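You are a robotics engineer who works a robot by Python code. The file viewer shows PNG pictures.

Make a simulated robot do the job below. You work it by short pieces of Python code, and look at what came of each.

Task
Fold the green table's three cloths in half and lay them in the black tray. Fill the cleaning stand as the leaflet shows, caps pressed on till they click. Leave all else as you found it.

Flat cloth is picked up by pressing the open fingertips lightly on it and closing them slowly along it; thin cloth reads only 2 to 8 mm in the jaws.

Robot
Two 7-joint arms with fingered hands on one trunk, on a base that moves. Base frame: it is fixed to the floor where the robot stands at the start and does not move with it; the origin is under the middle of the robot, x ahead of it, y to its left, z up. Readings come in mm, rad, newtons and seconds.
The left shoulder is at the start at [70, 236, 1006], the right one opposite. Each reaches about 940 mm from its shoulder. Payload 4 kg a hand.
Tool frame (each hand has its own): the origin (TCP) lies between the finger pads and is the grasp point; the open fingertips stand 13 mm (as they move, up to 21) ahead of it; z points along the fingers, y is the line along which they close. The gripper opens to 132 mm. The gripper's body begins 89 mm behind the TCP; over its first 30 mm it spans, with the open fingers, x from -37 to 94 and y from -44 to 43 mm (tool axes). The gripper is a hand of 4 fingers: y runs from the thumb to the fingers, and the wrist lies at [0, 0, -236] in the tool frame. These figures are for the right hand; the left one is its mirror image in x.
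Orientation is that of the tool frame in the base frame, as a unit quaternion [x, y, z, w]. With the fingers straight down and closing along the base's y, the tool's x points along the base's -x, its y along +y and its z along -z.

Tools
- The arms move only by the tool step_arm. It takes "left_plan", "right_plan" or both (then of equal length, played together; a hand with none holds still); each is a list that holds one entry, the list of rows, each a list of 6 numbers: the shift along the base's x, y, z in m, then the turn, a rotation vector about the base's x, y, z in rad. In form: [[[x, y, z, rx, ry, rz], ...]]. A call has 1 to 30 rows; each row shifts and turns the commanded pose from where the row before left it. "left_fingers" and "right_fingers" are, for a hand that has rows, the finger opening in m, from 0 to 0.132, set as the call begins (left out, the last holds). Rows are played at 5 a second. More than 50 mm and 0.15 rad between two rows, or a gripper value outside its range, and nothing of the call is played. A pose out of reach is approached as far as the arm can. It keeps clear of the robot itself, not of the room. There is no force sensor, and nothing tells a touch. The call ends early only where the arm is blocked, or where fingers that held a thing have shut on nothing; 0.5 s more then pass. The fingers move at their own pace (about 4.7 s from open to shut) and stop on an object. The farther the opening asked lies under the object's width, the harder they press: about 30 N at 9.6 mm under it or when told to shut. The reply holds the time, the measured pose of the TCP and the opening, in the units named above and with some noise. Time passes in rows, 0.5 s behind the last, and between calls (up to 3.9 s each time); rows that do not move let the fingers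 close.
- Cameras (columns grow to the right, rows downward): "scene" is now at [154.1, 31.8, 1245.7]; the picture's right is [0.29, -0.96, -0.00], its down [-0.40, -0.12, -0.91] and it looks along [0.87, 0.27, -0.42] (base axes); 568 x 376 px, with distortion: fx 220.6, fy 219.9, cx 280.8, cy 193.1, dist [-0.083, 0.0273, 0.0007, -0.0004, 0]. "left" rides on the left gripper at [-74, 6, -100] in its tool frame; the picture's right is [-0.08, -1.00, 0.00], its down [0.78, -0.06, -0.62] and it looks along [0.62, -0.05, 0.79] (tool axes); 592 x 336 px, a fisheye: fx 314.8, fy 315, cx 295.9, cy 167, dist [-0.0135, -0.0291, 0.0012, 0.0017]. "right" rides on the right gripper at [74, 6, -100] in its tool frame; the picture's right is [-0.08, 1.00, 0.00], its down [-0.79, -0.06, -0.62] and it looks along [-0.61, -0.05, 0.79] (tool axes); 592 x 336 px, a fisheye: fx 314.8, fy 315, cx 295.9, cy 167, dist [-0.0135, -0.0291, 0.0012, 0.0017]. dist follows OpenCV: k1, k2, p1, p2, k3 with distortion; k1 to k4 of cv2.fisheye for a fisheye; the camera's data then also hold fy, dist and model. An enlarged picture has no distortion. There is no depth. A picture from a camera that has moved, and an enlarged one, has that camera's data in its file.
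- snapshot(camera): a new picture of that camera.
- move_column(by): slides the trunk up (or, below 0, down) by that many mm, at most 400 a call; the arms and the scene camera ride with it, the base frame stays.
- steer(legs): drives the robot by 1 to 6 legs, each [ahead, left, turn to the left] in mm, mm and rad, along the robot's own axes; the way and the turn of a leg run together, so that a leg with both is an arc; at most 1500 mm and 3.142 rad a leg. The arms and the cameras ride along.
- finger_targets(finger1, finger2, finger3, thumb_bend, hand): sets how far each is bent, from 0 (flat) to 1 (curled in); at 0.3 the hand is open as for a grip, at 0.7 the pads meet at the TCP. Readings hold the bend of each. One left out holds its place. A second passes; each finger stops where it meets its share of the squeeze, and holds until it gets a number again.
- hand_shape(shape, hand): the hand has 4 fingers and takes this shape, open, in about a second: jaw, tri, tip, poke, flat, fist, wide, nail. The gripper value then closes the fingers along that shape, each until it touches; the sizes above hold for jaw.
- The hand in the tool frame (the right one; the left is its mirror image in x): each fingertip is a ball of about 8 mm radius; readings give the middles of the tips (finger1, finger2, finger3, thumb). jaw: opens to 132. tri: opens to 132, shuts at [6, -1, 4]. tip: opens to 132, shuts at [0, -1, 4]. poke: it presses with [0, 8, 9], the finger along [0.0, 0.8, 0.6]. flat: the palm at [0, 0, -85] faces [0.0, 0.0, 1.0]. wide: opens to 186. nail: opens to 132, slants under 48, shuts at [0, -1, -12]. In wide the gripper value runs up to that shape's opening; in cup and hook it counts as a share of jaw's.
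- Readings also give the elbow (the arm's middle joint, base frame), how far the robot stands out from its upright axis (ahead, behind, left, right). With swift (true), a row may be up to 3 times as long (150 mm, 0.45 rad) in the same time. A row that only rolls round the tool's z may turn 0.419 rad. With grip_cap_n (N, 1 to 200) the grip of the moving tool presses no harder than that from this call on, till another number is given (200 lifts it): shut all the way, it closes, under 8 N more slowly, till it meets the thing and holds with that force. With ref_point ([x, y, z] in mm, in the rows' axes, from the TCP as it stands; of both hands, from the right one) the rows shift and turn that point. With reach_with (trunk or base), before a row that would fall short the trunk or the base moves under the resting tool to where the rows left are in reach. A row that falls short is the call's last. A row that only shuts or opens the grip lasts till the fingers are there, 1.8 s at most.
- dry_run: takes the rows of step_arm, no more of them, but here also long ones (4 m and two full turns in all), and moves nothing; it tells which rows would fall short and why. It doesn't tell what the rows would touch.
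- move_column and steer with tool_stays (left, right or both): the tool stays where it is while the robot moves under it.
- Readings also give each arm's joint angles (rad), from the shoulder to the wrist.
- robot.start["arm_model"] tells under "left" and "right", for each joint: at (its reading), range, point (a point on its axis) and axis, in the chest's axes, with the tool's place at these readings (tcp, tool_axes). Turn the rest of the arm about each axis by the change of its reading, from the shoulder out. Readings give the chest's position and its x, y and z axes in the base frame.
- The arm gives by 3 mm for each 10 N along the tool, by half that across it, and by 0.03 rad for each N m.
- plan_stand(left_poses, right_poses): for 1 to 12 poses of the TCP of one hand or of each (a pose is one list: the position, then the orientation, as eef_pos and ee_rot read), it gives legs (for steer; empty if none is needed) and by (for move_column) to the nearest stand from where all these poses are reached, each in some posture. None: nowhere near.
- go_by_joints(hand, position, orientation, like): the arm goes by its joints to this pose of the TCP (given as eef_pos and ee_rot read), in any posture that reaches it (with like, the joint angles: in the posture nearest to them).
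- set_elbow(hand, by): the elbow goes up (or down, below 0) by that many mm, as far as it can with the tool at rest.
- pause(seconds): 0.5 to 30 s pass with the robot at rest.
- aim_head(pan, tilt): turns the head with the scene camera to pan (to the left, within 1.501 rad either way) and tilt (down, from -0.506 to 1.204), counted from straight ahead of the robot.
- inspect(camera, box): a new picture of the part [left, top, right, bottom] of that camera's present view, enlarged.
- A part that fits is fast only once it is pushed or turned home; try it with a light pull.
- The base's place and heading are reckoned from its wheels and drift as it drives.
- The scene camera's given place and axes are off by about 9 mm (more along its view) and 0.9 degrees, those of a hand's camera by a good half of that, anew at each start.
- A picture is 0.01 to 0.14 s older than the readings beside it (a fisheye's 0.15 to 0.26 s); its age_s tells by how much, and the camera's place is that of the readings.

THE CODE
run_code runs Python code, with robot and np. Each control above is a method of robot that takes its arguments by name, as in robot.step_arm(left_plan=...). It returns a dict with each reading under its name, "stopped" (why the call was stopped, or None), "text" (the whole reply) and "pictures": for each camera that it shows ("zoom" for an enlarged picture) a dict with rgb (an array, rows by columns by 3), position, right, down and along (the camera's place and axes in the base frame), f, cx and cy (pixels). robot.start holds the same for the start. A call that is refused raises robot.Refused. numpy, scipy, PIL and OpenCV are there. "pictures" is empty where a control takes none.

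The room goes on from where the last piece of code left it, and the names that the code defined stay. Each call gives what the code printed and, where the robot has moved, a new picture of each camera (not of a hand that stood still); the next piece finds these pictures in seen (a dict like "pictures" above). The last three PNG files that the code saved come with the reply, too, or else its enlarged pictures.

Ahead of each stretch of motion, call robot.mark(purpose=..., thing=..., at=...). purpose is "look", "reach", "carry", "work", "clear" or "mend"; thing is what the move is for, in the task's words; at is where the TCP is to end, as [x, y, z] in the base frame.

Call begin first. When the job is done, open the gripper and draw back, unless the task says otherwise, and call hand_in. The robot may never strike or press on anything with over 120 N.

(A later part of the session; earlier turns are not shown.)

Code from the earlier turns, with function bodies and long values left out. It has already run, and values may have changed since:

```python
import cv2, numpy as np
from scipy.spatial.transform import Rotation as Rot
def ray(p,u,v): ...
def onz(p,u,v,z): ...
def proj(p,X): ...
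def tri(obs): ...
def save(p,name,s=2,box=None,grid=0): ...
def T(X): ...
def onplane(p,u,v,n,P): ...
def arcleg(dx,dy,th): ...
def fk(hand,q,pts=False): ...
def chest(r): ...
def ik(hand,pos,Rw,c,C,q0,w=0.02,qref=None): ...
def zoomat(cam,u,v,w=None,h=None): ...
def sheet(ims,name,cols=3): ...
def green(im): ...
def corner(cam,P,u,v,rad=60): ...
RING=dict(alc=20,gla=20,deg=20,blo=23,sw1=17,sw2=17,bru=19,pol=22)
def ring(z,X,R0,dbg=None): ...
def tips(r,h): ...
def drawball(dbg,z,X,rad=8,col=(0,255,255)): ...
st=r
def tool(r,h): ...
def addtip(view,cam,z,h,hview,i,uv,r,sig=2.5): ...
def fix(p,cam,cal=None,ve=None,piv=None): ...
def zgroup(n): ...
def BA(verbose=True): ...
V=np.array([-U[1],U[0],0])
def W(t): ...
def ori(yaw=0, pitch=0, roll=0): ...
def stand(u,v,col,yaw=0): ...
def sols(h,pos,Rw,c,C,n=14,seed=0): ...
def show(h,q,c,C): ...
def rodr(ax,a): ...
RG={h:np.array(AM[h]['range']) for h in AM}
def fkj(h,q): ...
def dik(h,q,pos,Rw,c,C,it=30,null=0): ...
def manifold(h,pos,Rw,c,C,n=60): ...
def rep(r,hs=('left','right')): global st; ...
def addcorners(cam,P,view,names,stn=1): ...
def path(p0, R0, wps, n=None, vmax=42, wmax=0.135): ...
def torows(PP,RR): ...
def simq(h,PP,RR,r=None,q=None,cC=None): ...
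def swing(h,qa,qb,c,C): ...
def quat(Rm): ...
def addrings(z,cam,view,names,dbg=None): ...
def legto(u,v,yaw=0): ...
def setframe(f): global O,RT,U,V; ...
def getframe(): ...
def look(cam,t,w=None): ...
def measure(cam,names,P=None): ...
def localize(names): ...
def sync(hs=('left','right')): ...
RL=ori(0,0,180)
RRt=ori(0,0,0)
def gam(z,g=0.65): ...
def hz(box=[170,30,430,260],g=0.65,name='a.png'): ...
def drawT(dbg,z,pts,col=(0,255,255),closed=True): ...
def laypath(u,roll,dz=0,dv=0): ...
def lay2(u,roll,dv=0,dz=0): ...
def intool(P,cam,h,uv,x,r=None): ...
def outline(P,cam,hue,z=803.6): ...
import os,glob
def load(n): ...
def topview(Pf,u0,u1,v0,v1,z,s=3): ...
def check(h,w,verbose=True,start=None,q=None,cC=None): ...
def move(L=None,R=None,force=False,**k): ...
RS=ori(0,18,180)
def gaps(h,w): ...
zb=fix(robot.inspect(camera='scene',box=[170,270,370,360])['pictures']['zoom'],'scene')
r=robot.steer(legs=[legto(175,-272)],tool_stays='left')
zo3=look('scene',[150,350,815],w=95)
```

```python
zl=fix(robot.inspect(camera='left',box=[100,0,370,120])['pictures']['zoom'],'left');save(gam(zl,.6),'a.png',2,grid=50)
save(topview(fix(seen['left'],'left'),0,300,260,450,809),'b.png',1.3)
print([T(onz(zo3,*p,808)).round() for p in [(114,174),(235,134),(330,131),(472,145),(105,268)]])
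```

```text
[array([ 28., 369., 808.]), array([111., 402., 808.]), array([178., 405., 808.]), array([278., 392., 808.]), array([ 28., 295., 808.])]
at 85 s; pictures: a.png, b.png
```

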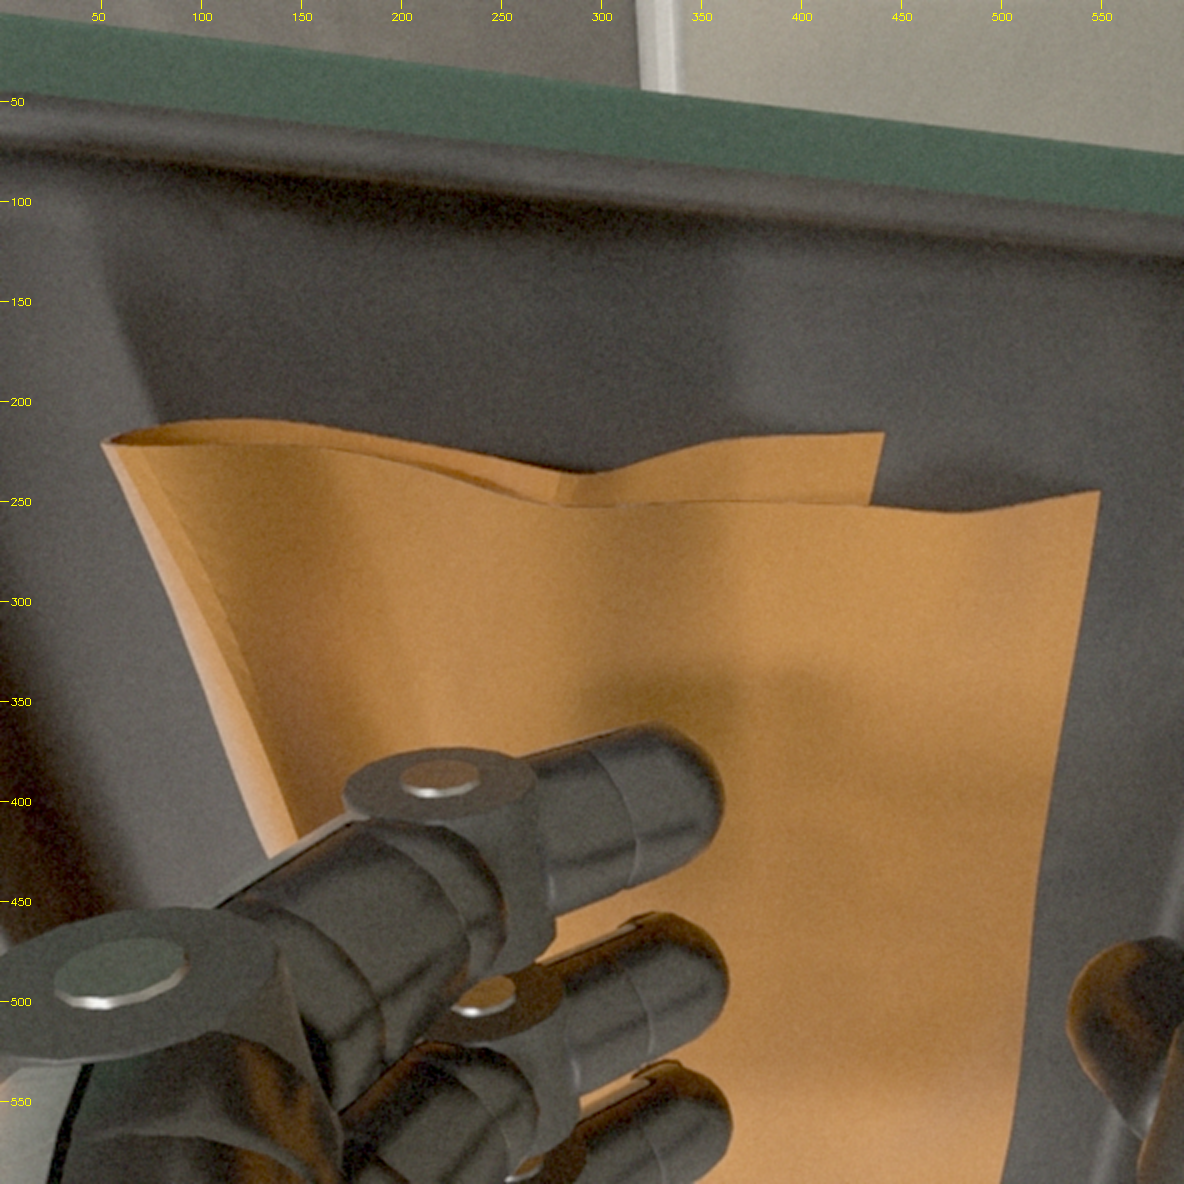

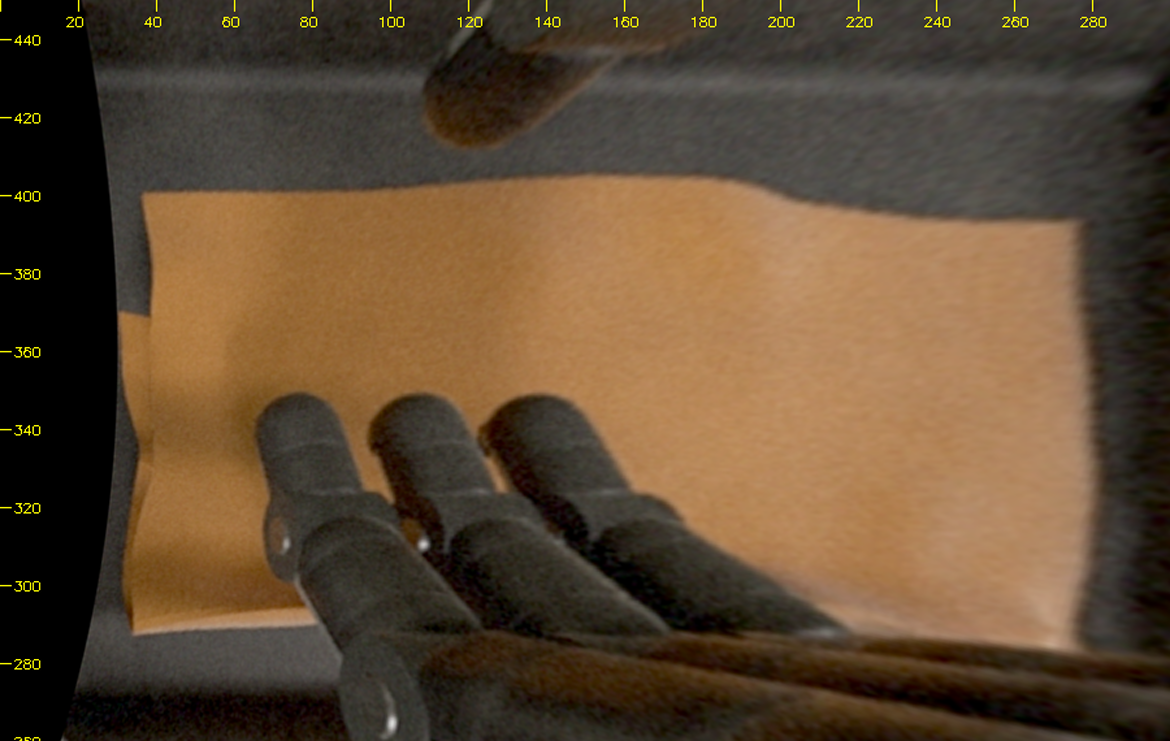

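```python
RLa=ori(0,-3.5,180);RRa=ori(0,-1.5,0)
wl=[((58,367,852),ori(0,2,180)),((56,368,836),RLa),((56,368,818),RLa)];wr=[((208,240,862),RRt),((212,355,858),RRa),((212,363,838),RRa),((212,363,818),RRa)]
check('left',wl);check('right',wr);move(L=wl,R=wr,dry=True)
robot.mark(purpose='mend',thing='orange cloth',at=W([212,363,818]).tolist())
r=move(L=wl,R=wr,lf=35,rf=35,vmax=30)
hz([130,0,470,260])
```

```text
left OK shelf gap 115, wall gap 787, err 0.0, margin 0.08 end [ 1.21 -0.18 -2.49  0.26 -0.92  0.68 -0.75] marg 0.08 elbow [  16.  109. 1244.] j5 [  90.  350. 1117.]
right OK shelf gap 85, wall gap 519, err 0.0, margin 0.21 end [ 0.71 -0.19 -0.26  0.67 -0.23 -1.42  0.55] marg 0.21 elbow [ 334.   46. 1148.] j5 [ 252.  303. 1068.]
7 rows every row is in reach
left fingertips at the last pose, as now bent (base frame): [[523.0, 398.0, 814.0], [546.0, 394.0, 814.0], [568.0, 391.0, 814.0], [553.0, 452.0, 812.0]]
right fingertips at the last pose, as now bent (base frame): [[687.0, 437.0, 812.0], [710.0, 434.0, 812.0], [733.0, 430.0, 812.0], [699.0, 357.0, 816.0]]
t 88.2 stopped None base [ 172.5 -270.4] -0.1 chest z 1385.2
  left [ 57.1 372.1 822.2] z [ 0.003 -0.052 -0.999] y [-0.004 -0.999  0.052] w 35.7 bend [0.59, 0.6, 0.59, 0.59] q [ 1.23 -0.16 -2.42  0.28 -0.96  0.62 -0.8 ] elbow [  12.  113. 1249.]
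  right [211.7 364.4 821.9] z [-0.001 -0.018 -1.   ] y [ 0.002  1.    -0.018] w 35.1 bend [0.6, 0.6, 0.6, 0.59] q [ 0.68 -0.19 -0.26  0.74 -0.15 -1.45  0.47] elbow [ 332.   37. 1140.]
   off cmd left [1.1 4.1 4.2] rot [ 0.53 -0.21 -0.21] [[-22.6, 25.6, 4.5], [-0.3, 24.8, 4.2], [22.7, 26.8, 5.4], [-0.2, -24.5, 2.9]]
   off cmd right [-0.3  1.4  3.9] rot [ 0.46  0.04 -0.09] [[23.6, 24.1, 4.9], [0.3, 24.8, 5.4], [-23.5, 24.6, 5.0], [-0.7, -27.3, 2.6]]
at 88 s; pictures: scene, right, left, a.png
```

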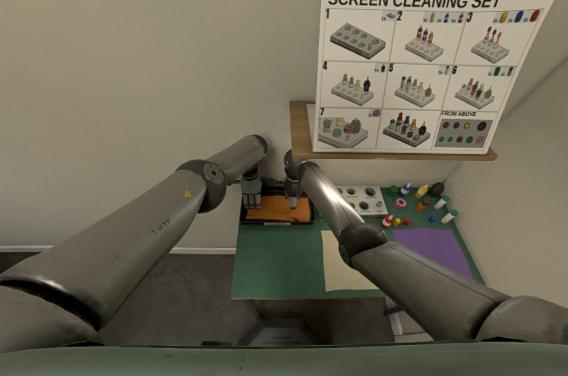

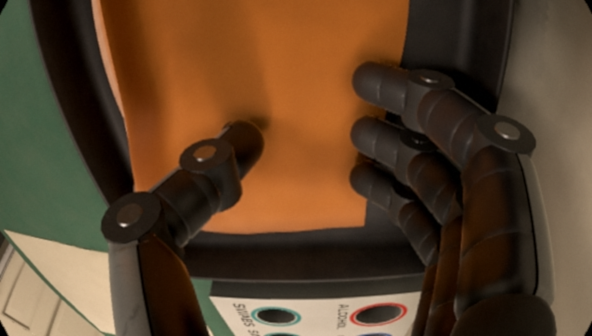

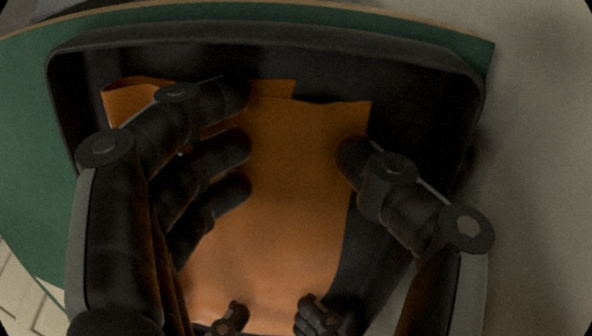

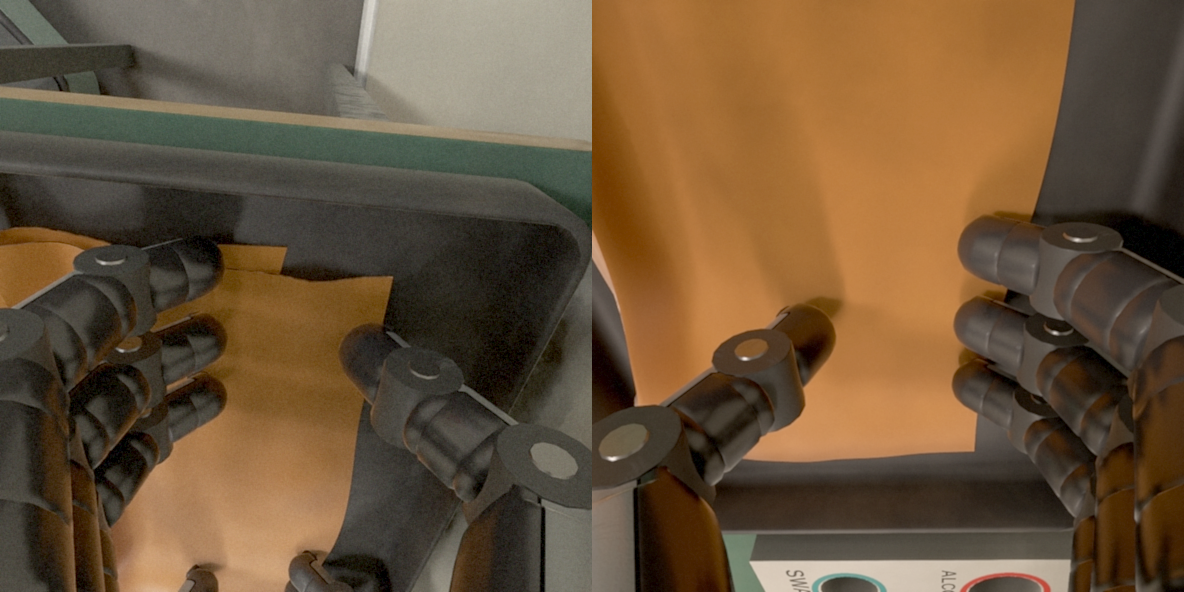

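```python
robot.mark(purpose='mend',thing='orange cloth',at=W([212,347,819]).tolist())
r=move(L=[((56,352,819.3),RLa)],R=[((212,347,819.3),RRa)],n=6,post=1,lf=14,rf=14)
hz([170,30,430,260])
```

```text
t 90.0 stopped None base [ 172.5 -270.4] -0.1 chest z 1386.3
  left [ 56.4 353.8 820.3] z [ 0.002 -0.064 -0.998] y [ 0.004 -0.998  0.064] w 7.8 bend [0.7, 0.7, 0.71, 0.72] q [ 1.29 -0.03 -2.2   0.56 -1.01  0.38 -0.79] elbow [ -30.  128. 1272.]
  right [211.9 347.8 820.8] z [-0.001 -0.022 -1.   ] y [ 0.002  1.    -0.022] w 7.8 bend [0.7, 0.69, 0.7, 0.69] q [ 0.6  -0.18 -0.27  0.86 -0.16 -1.5   0.48] elbow [ 335.   18. 1123.]
   off cmd left [0.4 1.8 1. ] rot [-0.17 -0.12  0.25] [[-23.2, 9.0, 4.2], [-0.2, 10.0, 4.0], [23.2, 7.8, 3.6], [-0.5, -6.8, 0.0]]
   off cmd right [-0.1  0.8  1.5] rot [ 0.24  0.03 -0.09] [[22.9, 8.9, 3.3], [0.5, 10.4, 4.1], [-22.3, 8.5, 3.9], [0.0, -9.0, 3.0]]
at 90 s; pictures: scene, right, left, a.png
```

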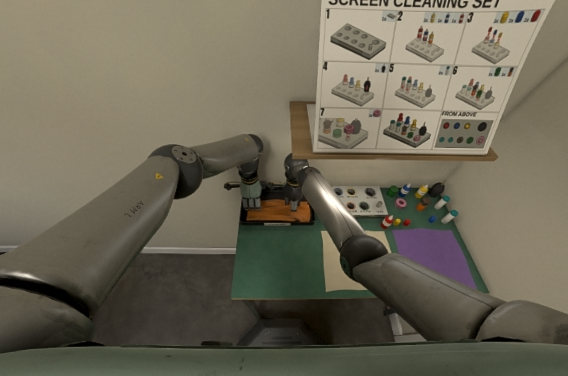

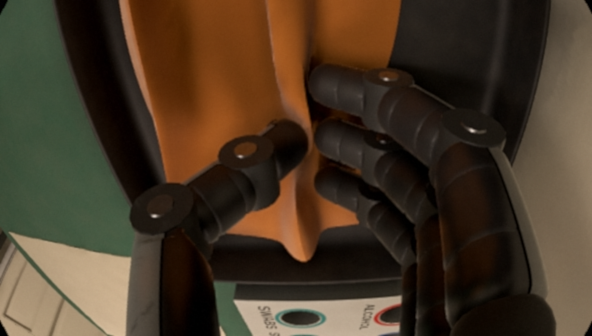

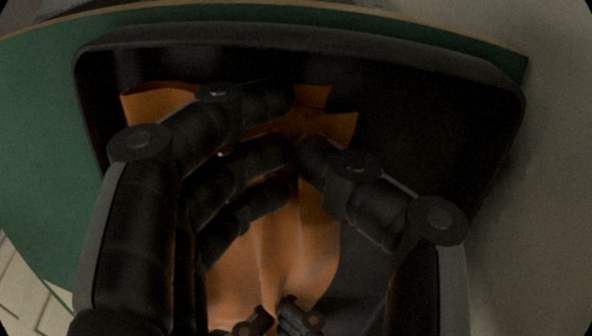

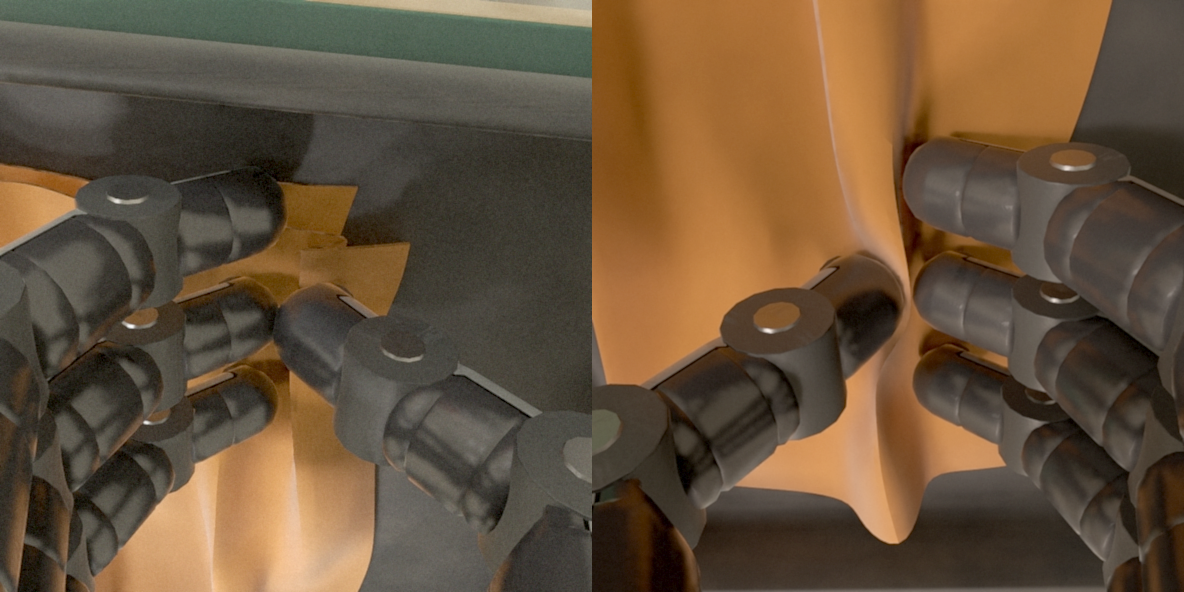

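```python
za=robot.inspect(camera='left',box=[250,70,370,190])['pictures']['zoom'];zb=robot.inspect(camera='right',box=[250,100,370,270])['pictures']['zoom'];zc=robot.inspect(camera='left',box=[200,190,370,336])['pictures']['zoom']
sheet([gam(za,.45),gam(zb,.6),gam(zc,.55)],'a.png',3)
sheet([topview(fix(seen['left'],'left'),10,200,280,430,809,s=3.5),topview(fix(seen['right'],'right'),150,300,280,430,809,s=3.5)],'b.png',2)
```

```text
at 90 s; pictures: a.png, b.png
```

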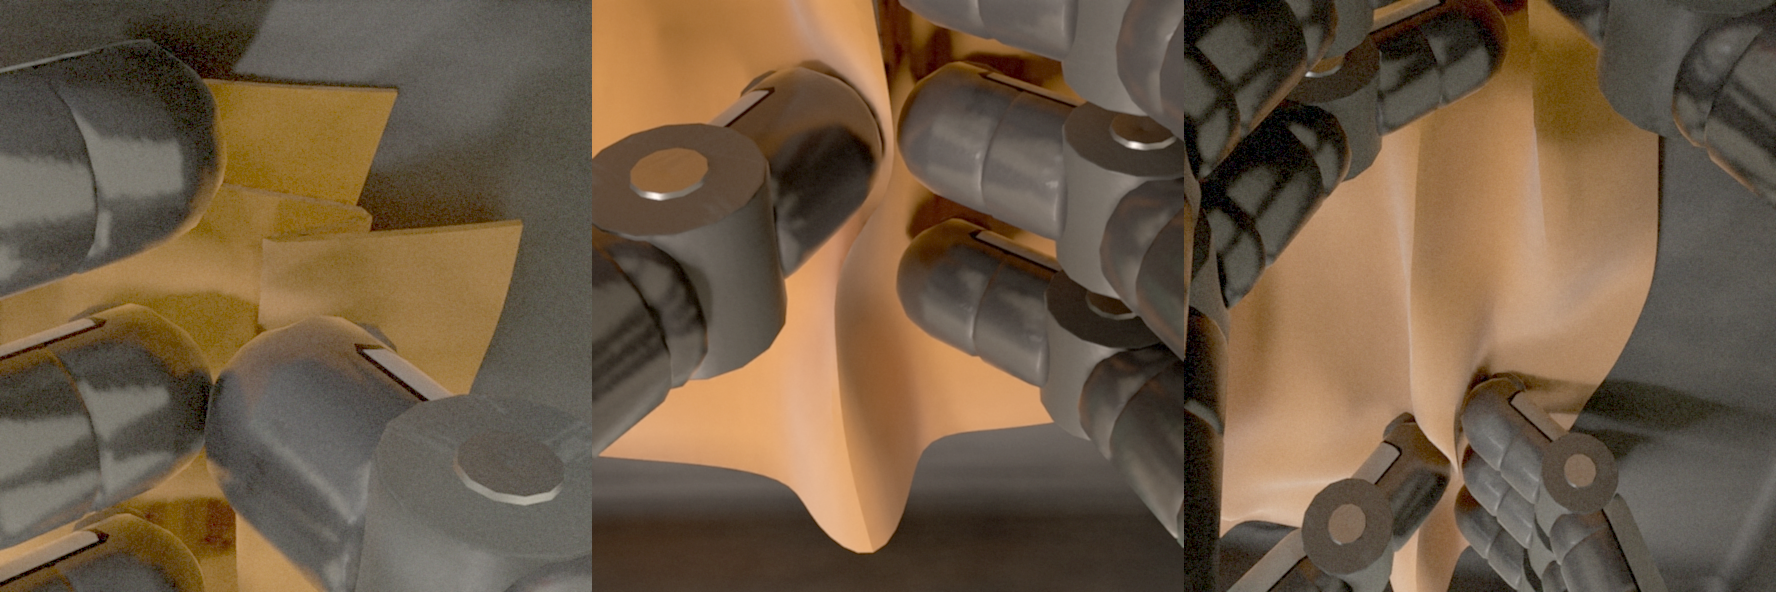

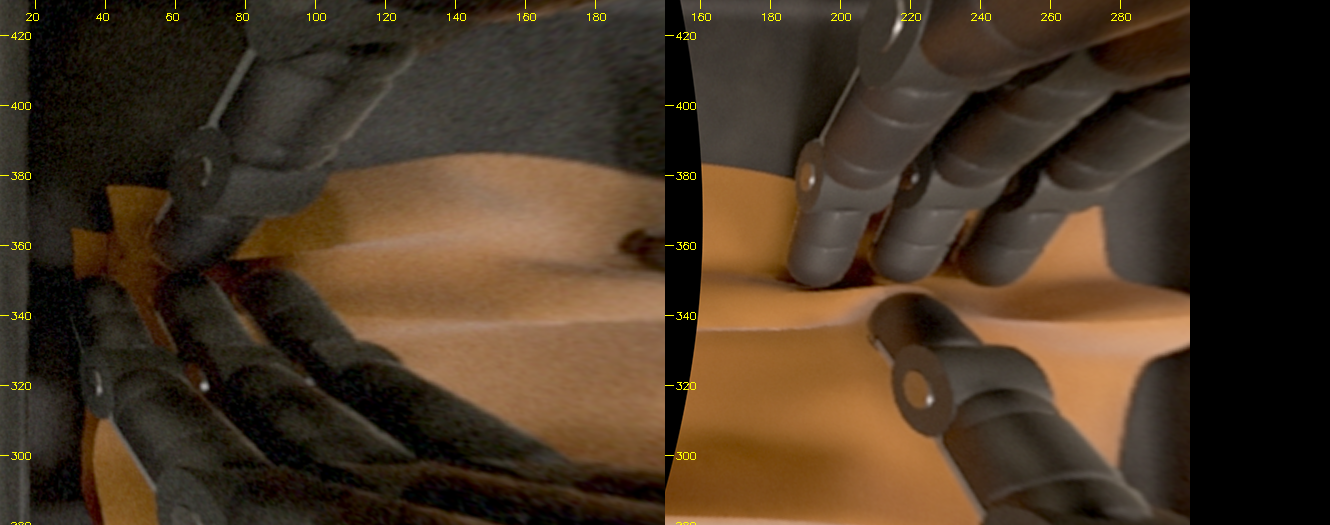

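```python
robot.mark(purpose='mend',thing='orange cloth',at=W([212,335,862]).tolist())
r=move(R=[((212,347,819.3),RRa)],n=1,post=2,rf=0,cap=7,quiet=False)
r=move(L=[((56,352,840),RL),((56,345,858),RL)],R=[((212,345,835),RRa),((212,335,862),ori(0,5,0))],n=6)
hz([130,0,470,336]);zo3=look('scene',[150,350,815],w=95);save(gam(zo3),'b.png',2,grid=50)
```

```text
t 91.3 stopped None base [ 172.5 -270.4] -0.1 chest z 1386.3
  right [211.8 347.9 821.2] z [-0.001 -0.022 -1.   ] y [ 0.002  1.    -0.022] w 2.9 bend [0.71, 0.7, 0.71, 0.7] q [ 0.6  -0.18 -0.26  0.86 -0.16 -1.5   0.48] elbow [ 335.   18. 1123.]
   off cmd right [-0.2  0.9  1.9] rot [ 0.24  0.03 -0.09] [[22.9, 7.0, 3.5], [-0.1, 9.2, 5.3], [-22.9, 7.2, 3.6], [-0.1, -8.0, 2.3]]
t 93.2 stopped None base [ 172.5 -270.4] -0.1 chest z 1385.8
  left [ 56.  346.1 857.6] z [ 0.  0. -1.] y [-0.004 -1.     0.   ] w 13.2 bend [0.66, 0.66, 0.66, 0.66] q [ 1.38  0.16 -2.03  0.95 -1.06  0.12 -0.71] elbow [ -93.  140. 1307.]
  right [211.8 335.2 861.4] z [ 0.     0.084 -0.996] y [0.004 0.996 0.084] w 3.1 bend [0.71, 0.69, 0.71, 0.71] q [ 0.46 -0.14 -0.33  1.21 -0.16 -1.6   0.52] elbow [ 348.  -22. 1091.]
   off cmd left [-0.   1.1 -0.4] rot [0.   0.   0.04] [[-22.8, 15.7, 4.6], [0.5, 15.1, 5.1], [22.9, 15.0, 5.0], [-0.7, -16.1, 4.1]]
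   off cmd right [-0.2  0.2 -0.6] rot [-0.17 -0.01 -0.21] [[22.9, 7.0, 3.5], [0.1, 10.2, 5.2], [-23.7, 5.6, 4.3], [0.5, -7.8, 1.9]]
at 95 s; pictures: scene, right, left, a.png, b.png
```

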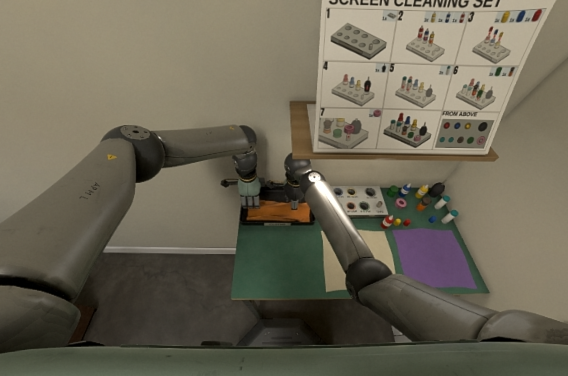

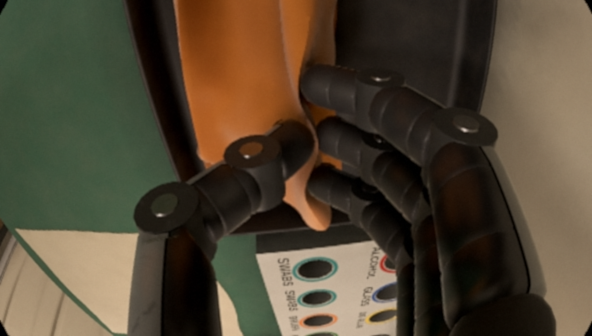

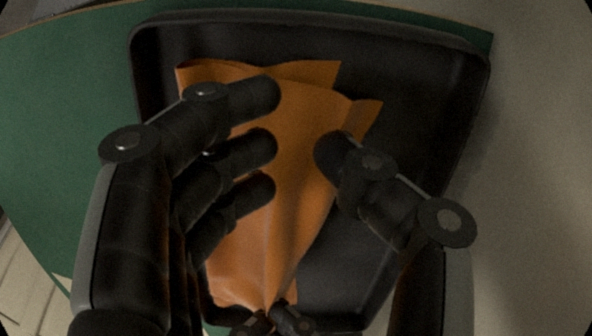

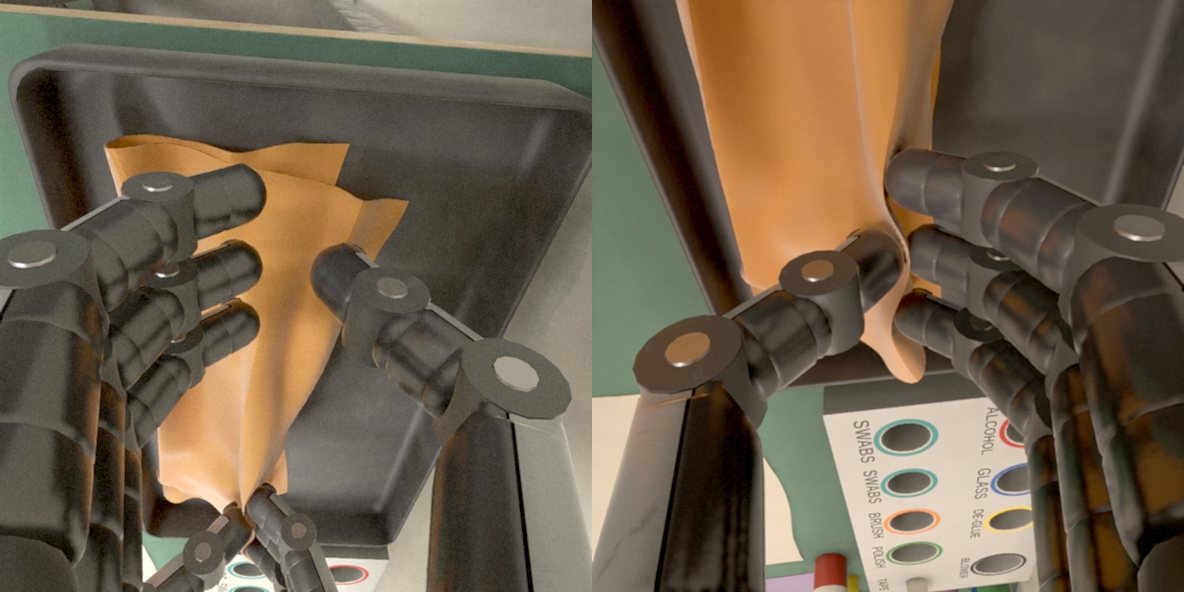

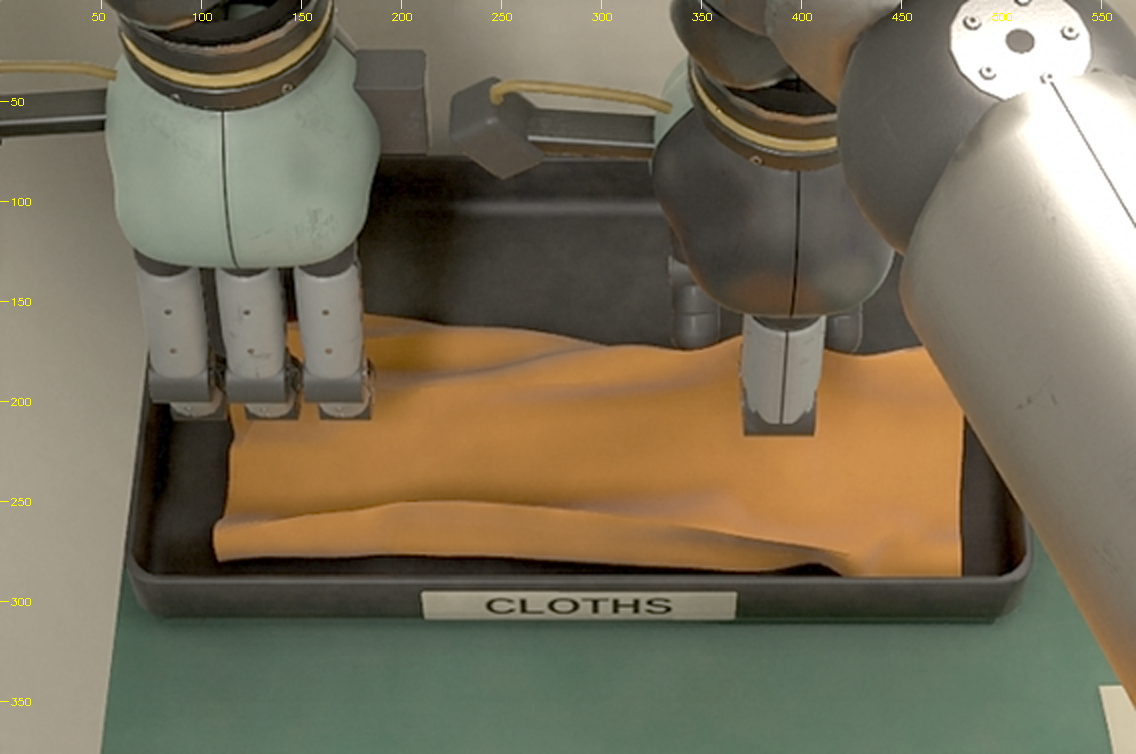

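```python
zl=fix(robot.inspect(camera='left',box=[230,40,410,220])['pictures']['zoom'],'left');save(gam(zl,.5),'a.png',1.6,grid=50)
save(topview(fix(seen['left'],'left'),10,260,270,420,809,s=4),'b.png',1)
print([T(onz(zo3,*p,809)).round() for p in [(143,160),(185,156),(260,164),(300,172),(350,174)]])
```

```text
[array([ 48., 380., 809.]), array([ 77., 383., 809.]), array([129., 377., 809.]), array([157., 370., 809.]), array([192., 368., 809.])]
at 99 s; pictures: a.png, b.png
```

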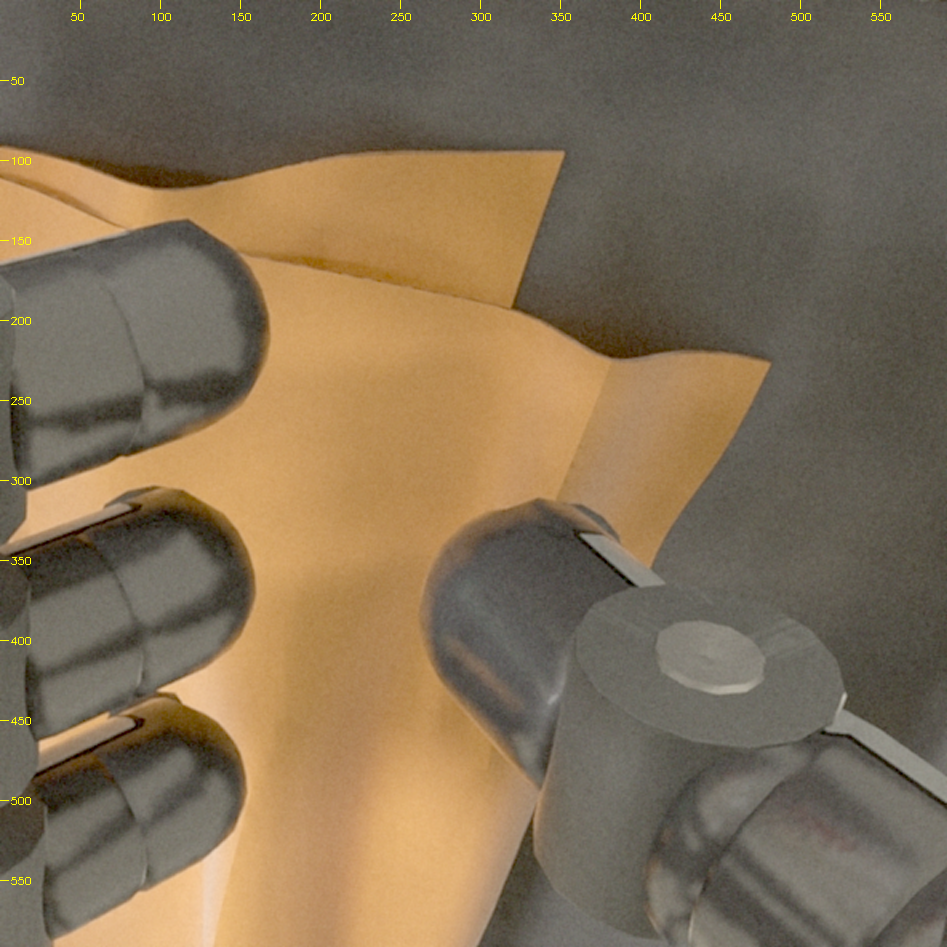

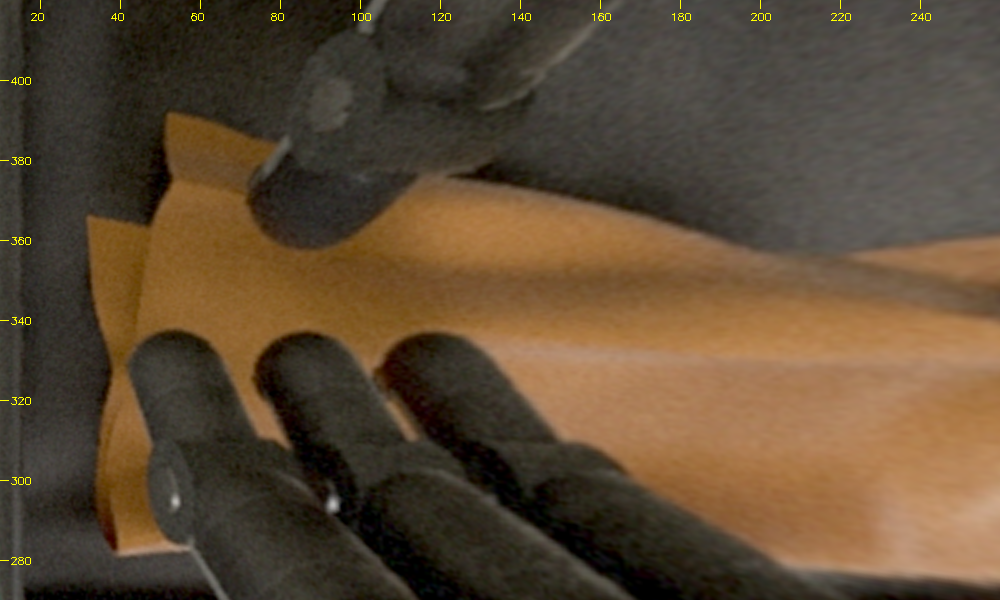

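```python
def lean(Rm,deg): return Rot.from_rotvec(V*np.radians(deg)).as_matrix()@Rm
wr=[((212,332,884),lean(ori(0,5,0),28))];check('right',wr)
robot.mark(purpose='mend',thing='orange cloth',at=W([212,332,884]).tolist())
r=move(R=wr)
zl=fix(robot.inspect(camera='left',box=[150,30,450,336])['pictures']['zoom'],'left');save(gam(zl,.55),'a.png',1.6,grid=50)
zo3=look('scene',[150,350,815],w=95);save(gam(zo3),'b.png',2,grid=50)
```

```text
right BAD shelf gap 88, wall gap 530, err 5.3, margin 0.00 end [ 0.41 -0.4   0.38  1.32 -0.37 -1.61  0.17] marg 0.00 elbow [ 281.  -41. 1100.] j5 [ 333.  235. 1077.]
right BAD shelf gap 88, wall gap 530, err 5.3, margin 0.00 end [ 0.41 -0.4   0.38  1.32 -0.37 -1.61  0.17] marg 0.00 elbow [ 281.  -41. 1100.] j5 [ 333.  235. 1077.]
Traceback (most recent call last):
  File "code69", line 5, in <module>
    r=move(R=wr)
  File "code55", line 17, in move
    if w is not None and not k.get('dry') and not force: assert check(h,w,False),'clearance check failed'
                                                                ~~~~~^^^^^^^^^^^
AssertionError: clearance check failed
at 99 s; pictures: none, as the robot has not moved
```

```python
def simq(h,PP,RR,r=None,q=None,cC=None):
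    r=r or st;c,C=cC or chest(r);q=np.array(r[h+'_joint angles'] if q is None else q);out=[];lo,hi=RG[h].T
    for p,Rm in zip(PP,RR.as_matrix()):
        q,e=dik(h,q,p,Rm,c,C)
        if np.minimum(q-lo,hi-q).min()<0.22: q,e=dik(h,q,p,Rm,c,C,it=3,null=0.002);q,e=dik(h,q,p,Rm,c,C)
        out.append((q,e))
    return out
ok=check('right',wr);move(R=wr,dry=True)
if ok:
    r=move(R=wr)
    zl=fix(robot.inspect(camera='left',box=[150,30,450,336])['pictures']['zoom'],'left');save(gam(zl,.55),'a.png',1.6,grid=50)
    zo3=look('scene',[150,350,815],w=95);save(gam(zo3),'b.png',2,grid=50)
```

```text
right OK shelf gap 88, wall gap 530, err 0.0, margin 0.01 end [ 0.43 -0.39  0.44  1.28 -0.65 -1.6   0.4 ] marg 0.01 elbow [ 286.  -34. 1102.] j5 [ 346.  240. 1070.]
5 rows every row is in reach
right fingertips at the last pose, as now bent (base frame): [[680.0, 375.0, 892.0], [700.0, 377.0, 879.0], [720.0, 369.0, 870.0], [699.0, 361.0, 882.0]]
t 103.0 stopped stopped in row 1 (right hand): the arm was blocked; the commanded pose is now the measured one base [ 172.7 -270.7] -0.2 chest z 1385.5
  right [225.3 324.1 843.3] z [ 0.009  0.071 -0.997] y [0.005 0.997 0.071] w 1.3 bend [0.71, 0.68, 0.71, 0.71] q [ 0.91  0.11 -0.99  0.89 -1.35 -0.84  2.03] elbow [ 417.   86. 1185.]
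   ['stopped in row 1 (right hand): the arm was blocked; the commanded pose is now the measured one']
   off cmd right [ 13.3  -7.9 -40.7] rot [ -1.01 -28.52  -0.11] [[23.4, 6.4, 3.8], [-0.5, 10.8, 6.4], [-23.4, 5.2, 4.3], [0.3, -6.1, 2.1]]
at 103 s; pictures: scene, right, a.png, b.png
```

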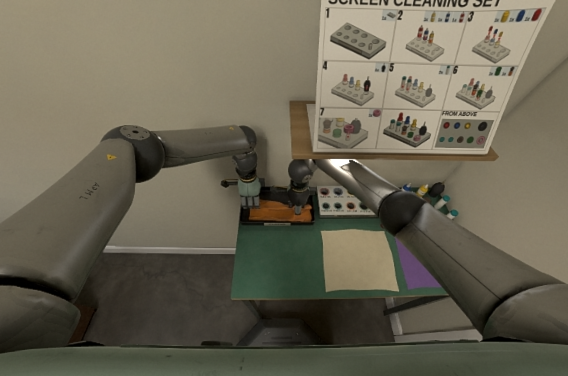

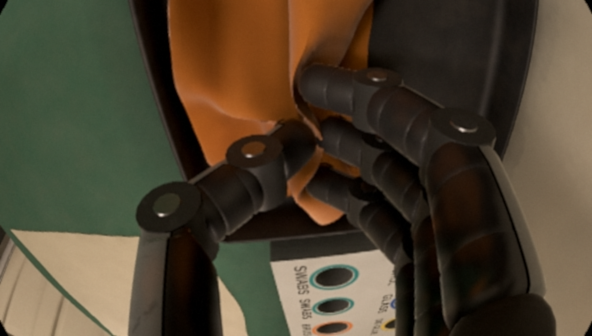

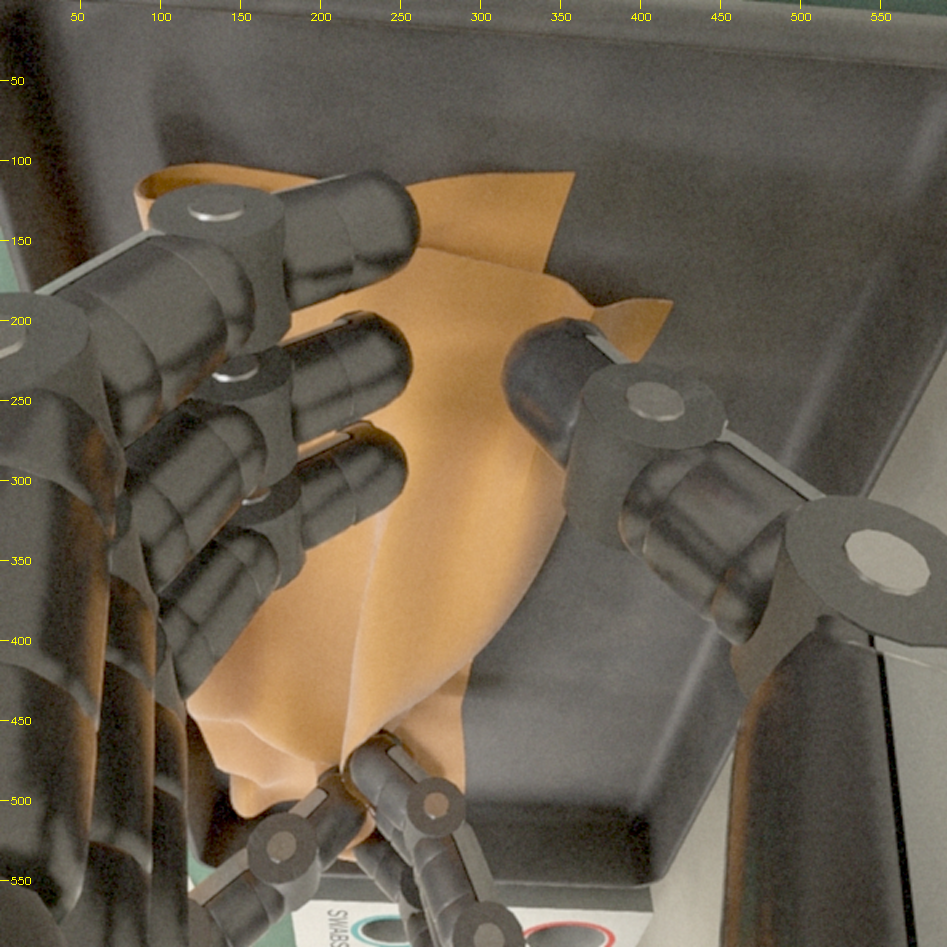

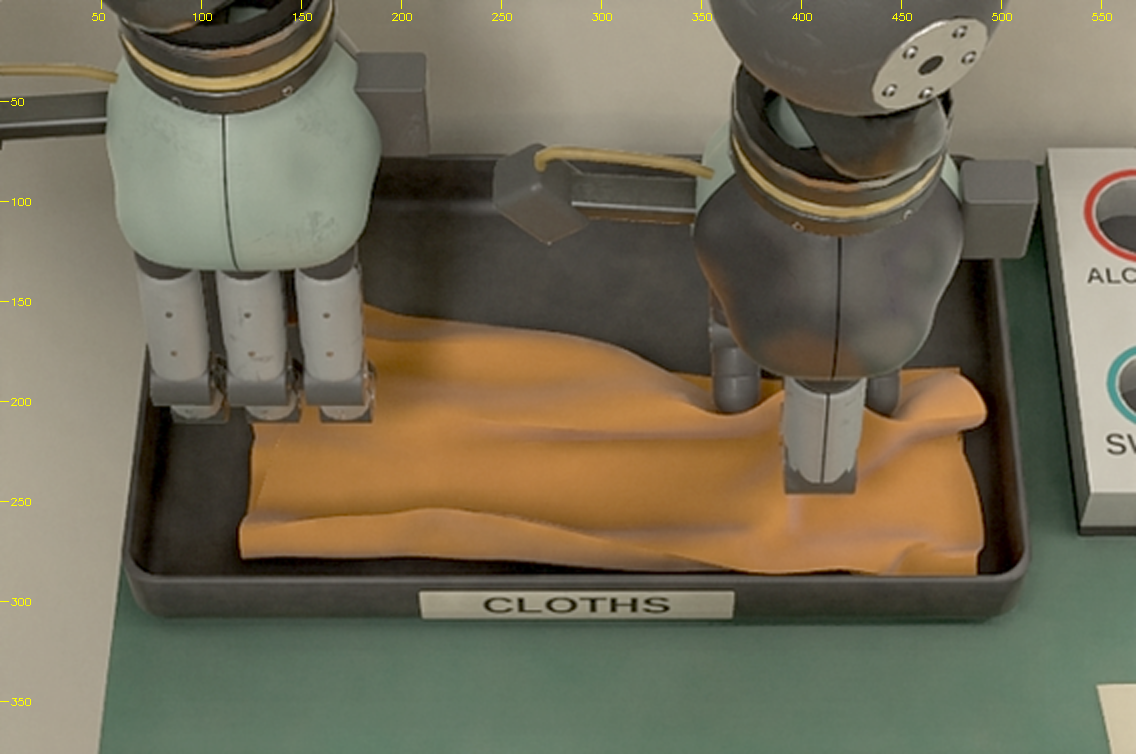

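```python
r=robot.pause(seconds=0.5);rep(r);sync()
c,C=chest(st)
for h in ('left','right'):
    P=np.array([T(C@x+c) for x in fkj(h,np.array(st[h+'_joint angles']))[2]]);print(h,P[3:].round())
old=load([f[:-4] for f in sorted(os.listdir('pics')) if f.endswith('scene.png')][-6]);new=robot.snapshot(camera='scene')['pictures']['scene']
print(old['position'],new['position'],'leaflet shift',cv2.phaseCorrelate(old['rgb'][5:145,325:490,1].astype(np.float32),new['rgb'][5:145,325:490,1].astype(np.float32)))
z=fix(robot.inspect(camera='scene',box=[280,130,430,230])['pictures']['zoom'],'scene');save(z,'a.png',2)
```

```text
t 103.5 stopped None base [ 172.9 -270.8] -0.2 chest z 1385.5
  left [ 57.1 344.7 857.1] z [ 0.  0. -1.] y [-0.006 -1.     0.   ] w 13.2 bend [0.66, 0.66, 0.66, 0.66] q [ 1.38  0.16 -2.03  0.96 -1.06  0.11 -0.7 ] elbow [ -94.  139. 1307.]
  right [225.1 324.2 843.7] z [ 0.011  0.071 -0.997] y [0.005 0.997 0.071] w 1.3 bend [0.71, 0.68, 0.71, 0.71] q [ 0.91  0.11 -0.99  0.89 -1.35 -0.84  2.03] elbow [ 417.   86. 1185.]
left [[ -93.  142. 1307.]
 [  64.  335. 1174.]
 [  58.  342. 1096.]
 [  58.  342. 1041.]]
right [[ 418.   88. 1185.]
 [ 275.  326. 1136.]
 [ 223.  305. 1082.]
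 [ 224.  309. 1027.]]
[ 596.5  -92.1 1576. ] [ 597.1  -89.  1576. ] leaflet shift ((0.47299317583052414, -0.11287852946099974), 0.9975244076163681)
at 104 s; pictures: scene, a.png
```

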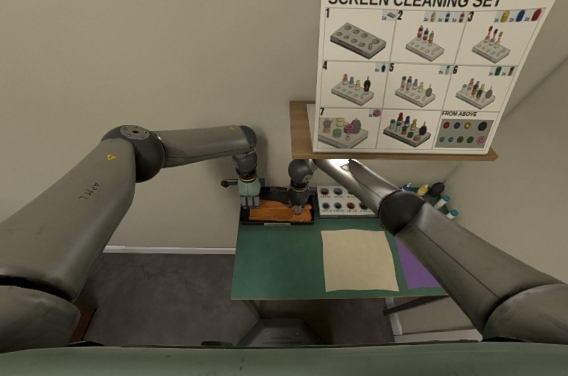

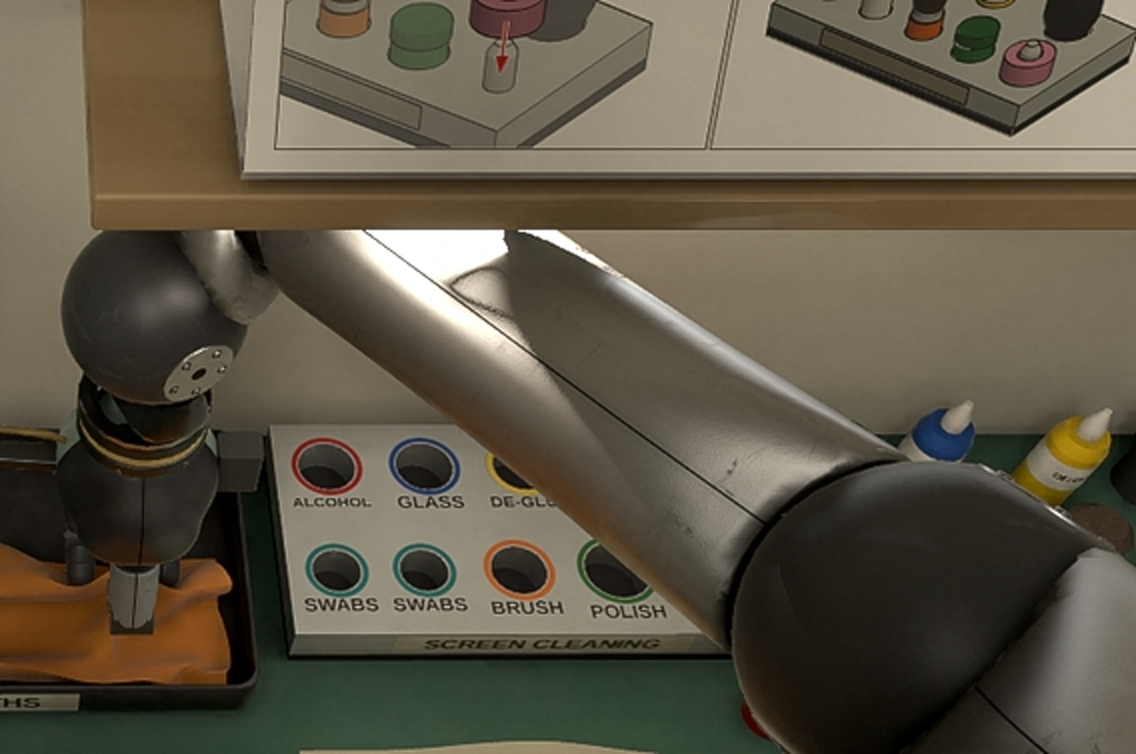

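```python
robot.mark(purpose='mend',thing='orange cloth',at=st['right_eef_pos'])
r=robot.set_elbow(hand='right',by=-85);rep(r);sync()
c,C=chest(st);P=np.array([T(C@x+c) for x in fkj('right',np.array(st['right_joint angles']))[2]]);print(P[3:].round())
```

```text
t 105.2 stopped None base [ 172.8 -270.7] -0.2 chest z 1385.8
  left [ 56.8 344.6 857.3] z [ 0.  0. -1.] y [-0.004 -1.     0.   ] w 13.2 bend [0.66, 0.66, 0.66, 0.66] q [ 1.38  0.16 -2.03  0.96 -1.06  0.11 -0.71] elbow [ -93.  139. 1307.]
  right [224.9 323.4 843.7] z [ 0.009  0.071 -0.997] y [0.005 0.997 0.071] w 1.3 bend [0.71, 0.68, 0.71, 0.71] q [ 0.54 -0.08 -0.27  1.07 -0.94 -1.52  1.22] elbow [ 370.    4. 1105.]
[[ 371.    6. 1105.]
 [ 297.  277. 1084.]
 [ 223.  305. 1082.]
 [ 224.  309. 1027.]]
at 105 s; pictures: scene
```

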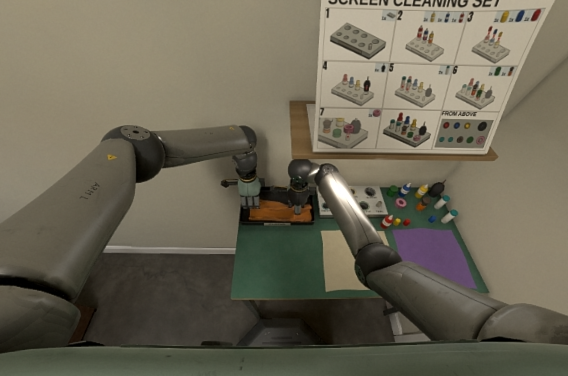

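```python
zl=fix(robot.inspect(camera='left',box=[150,30,450,336])['pictures']['zoom'],'left');save(gam(zl,.55),'a.png',1.6,grid=50)
zo3=look('scene',[150,350,815],w=95);save(gam(zo3),'b.png',2,grid=50)
Ls=fix(robot.snapshot(camera='left')['pictures']['left'],'left')
save(topview(Ls,10,260,270,420,809,s=4),'c.png',1)
```

```text
at 106 s; pictures: a.png, b.png, c.png
```

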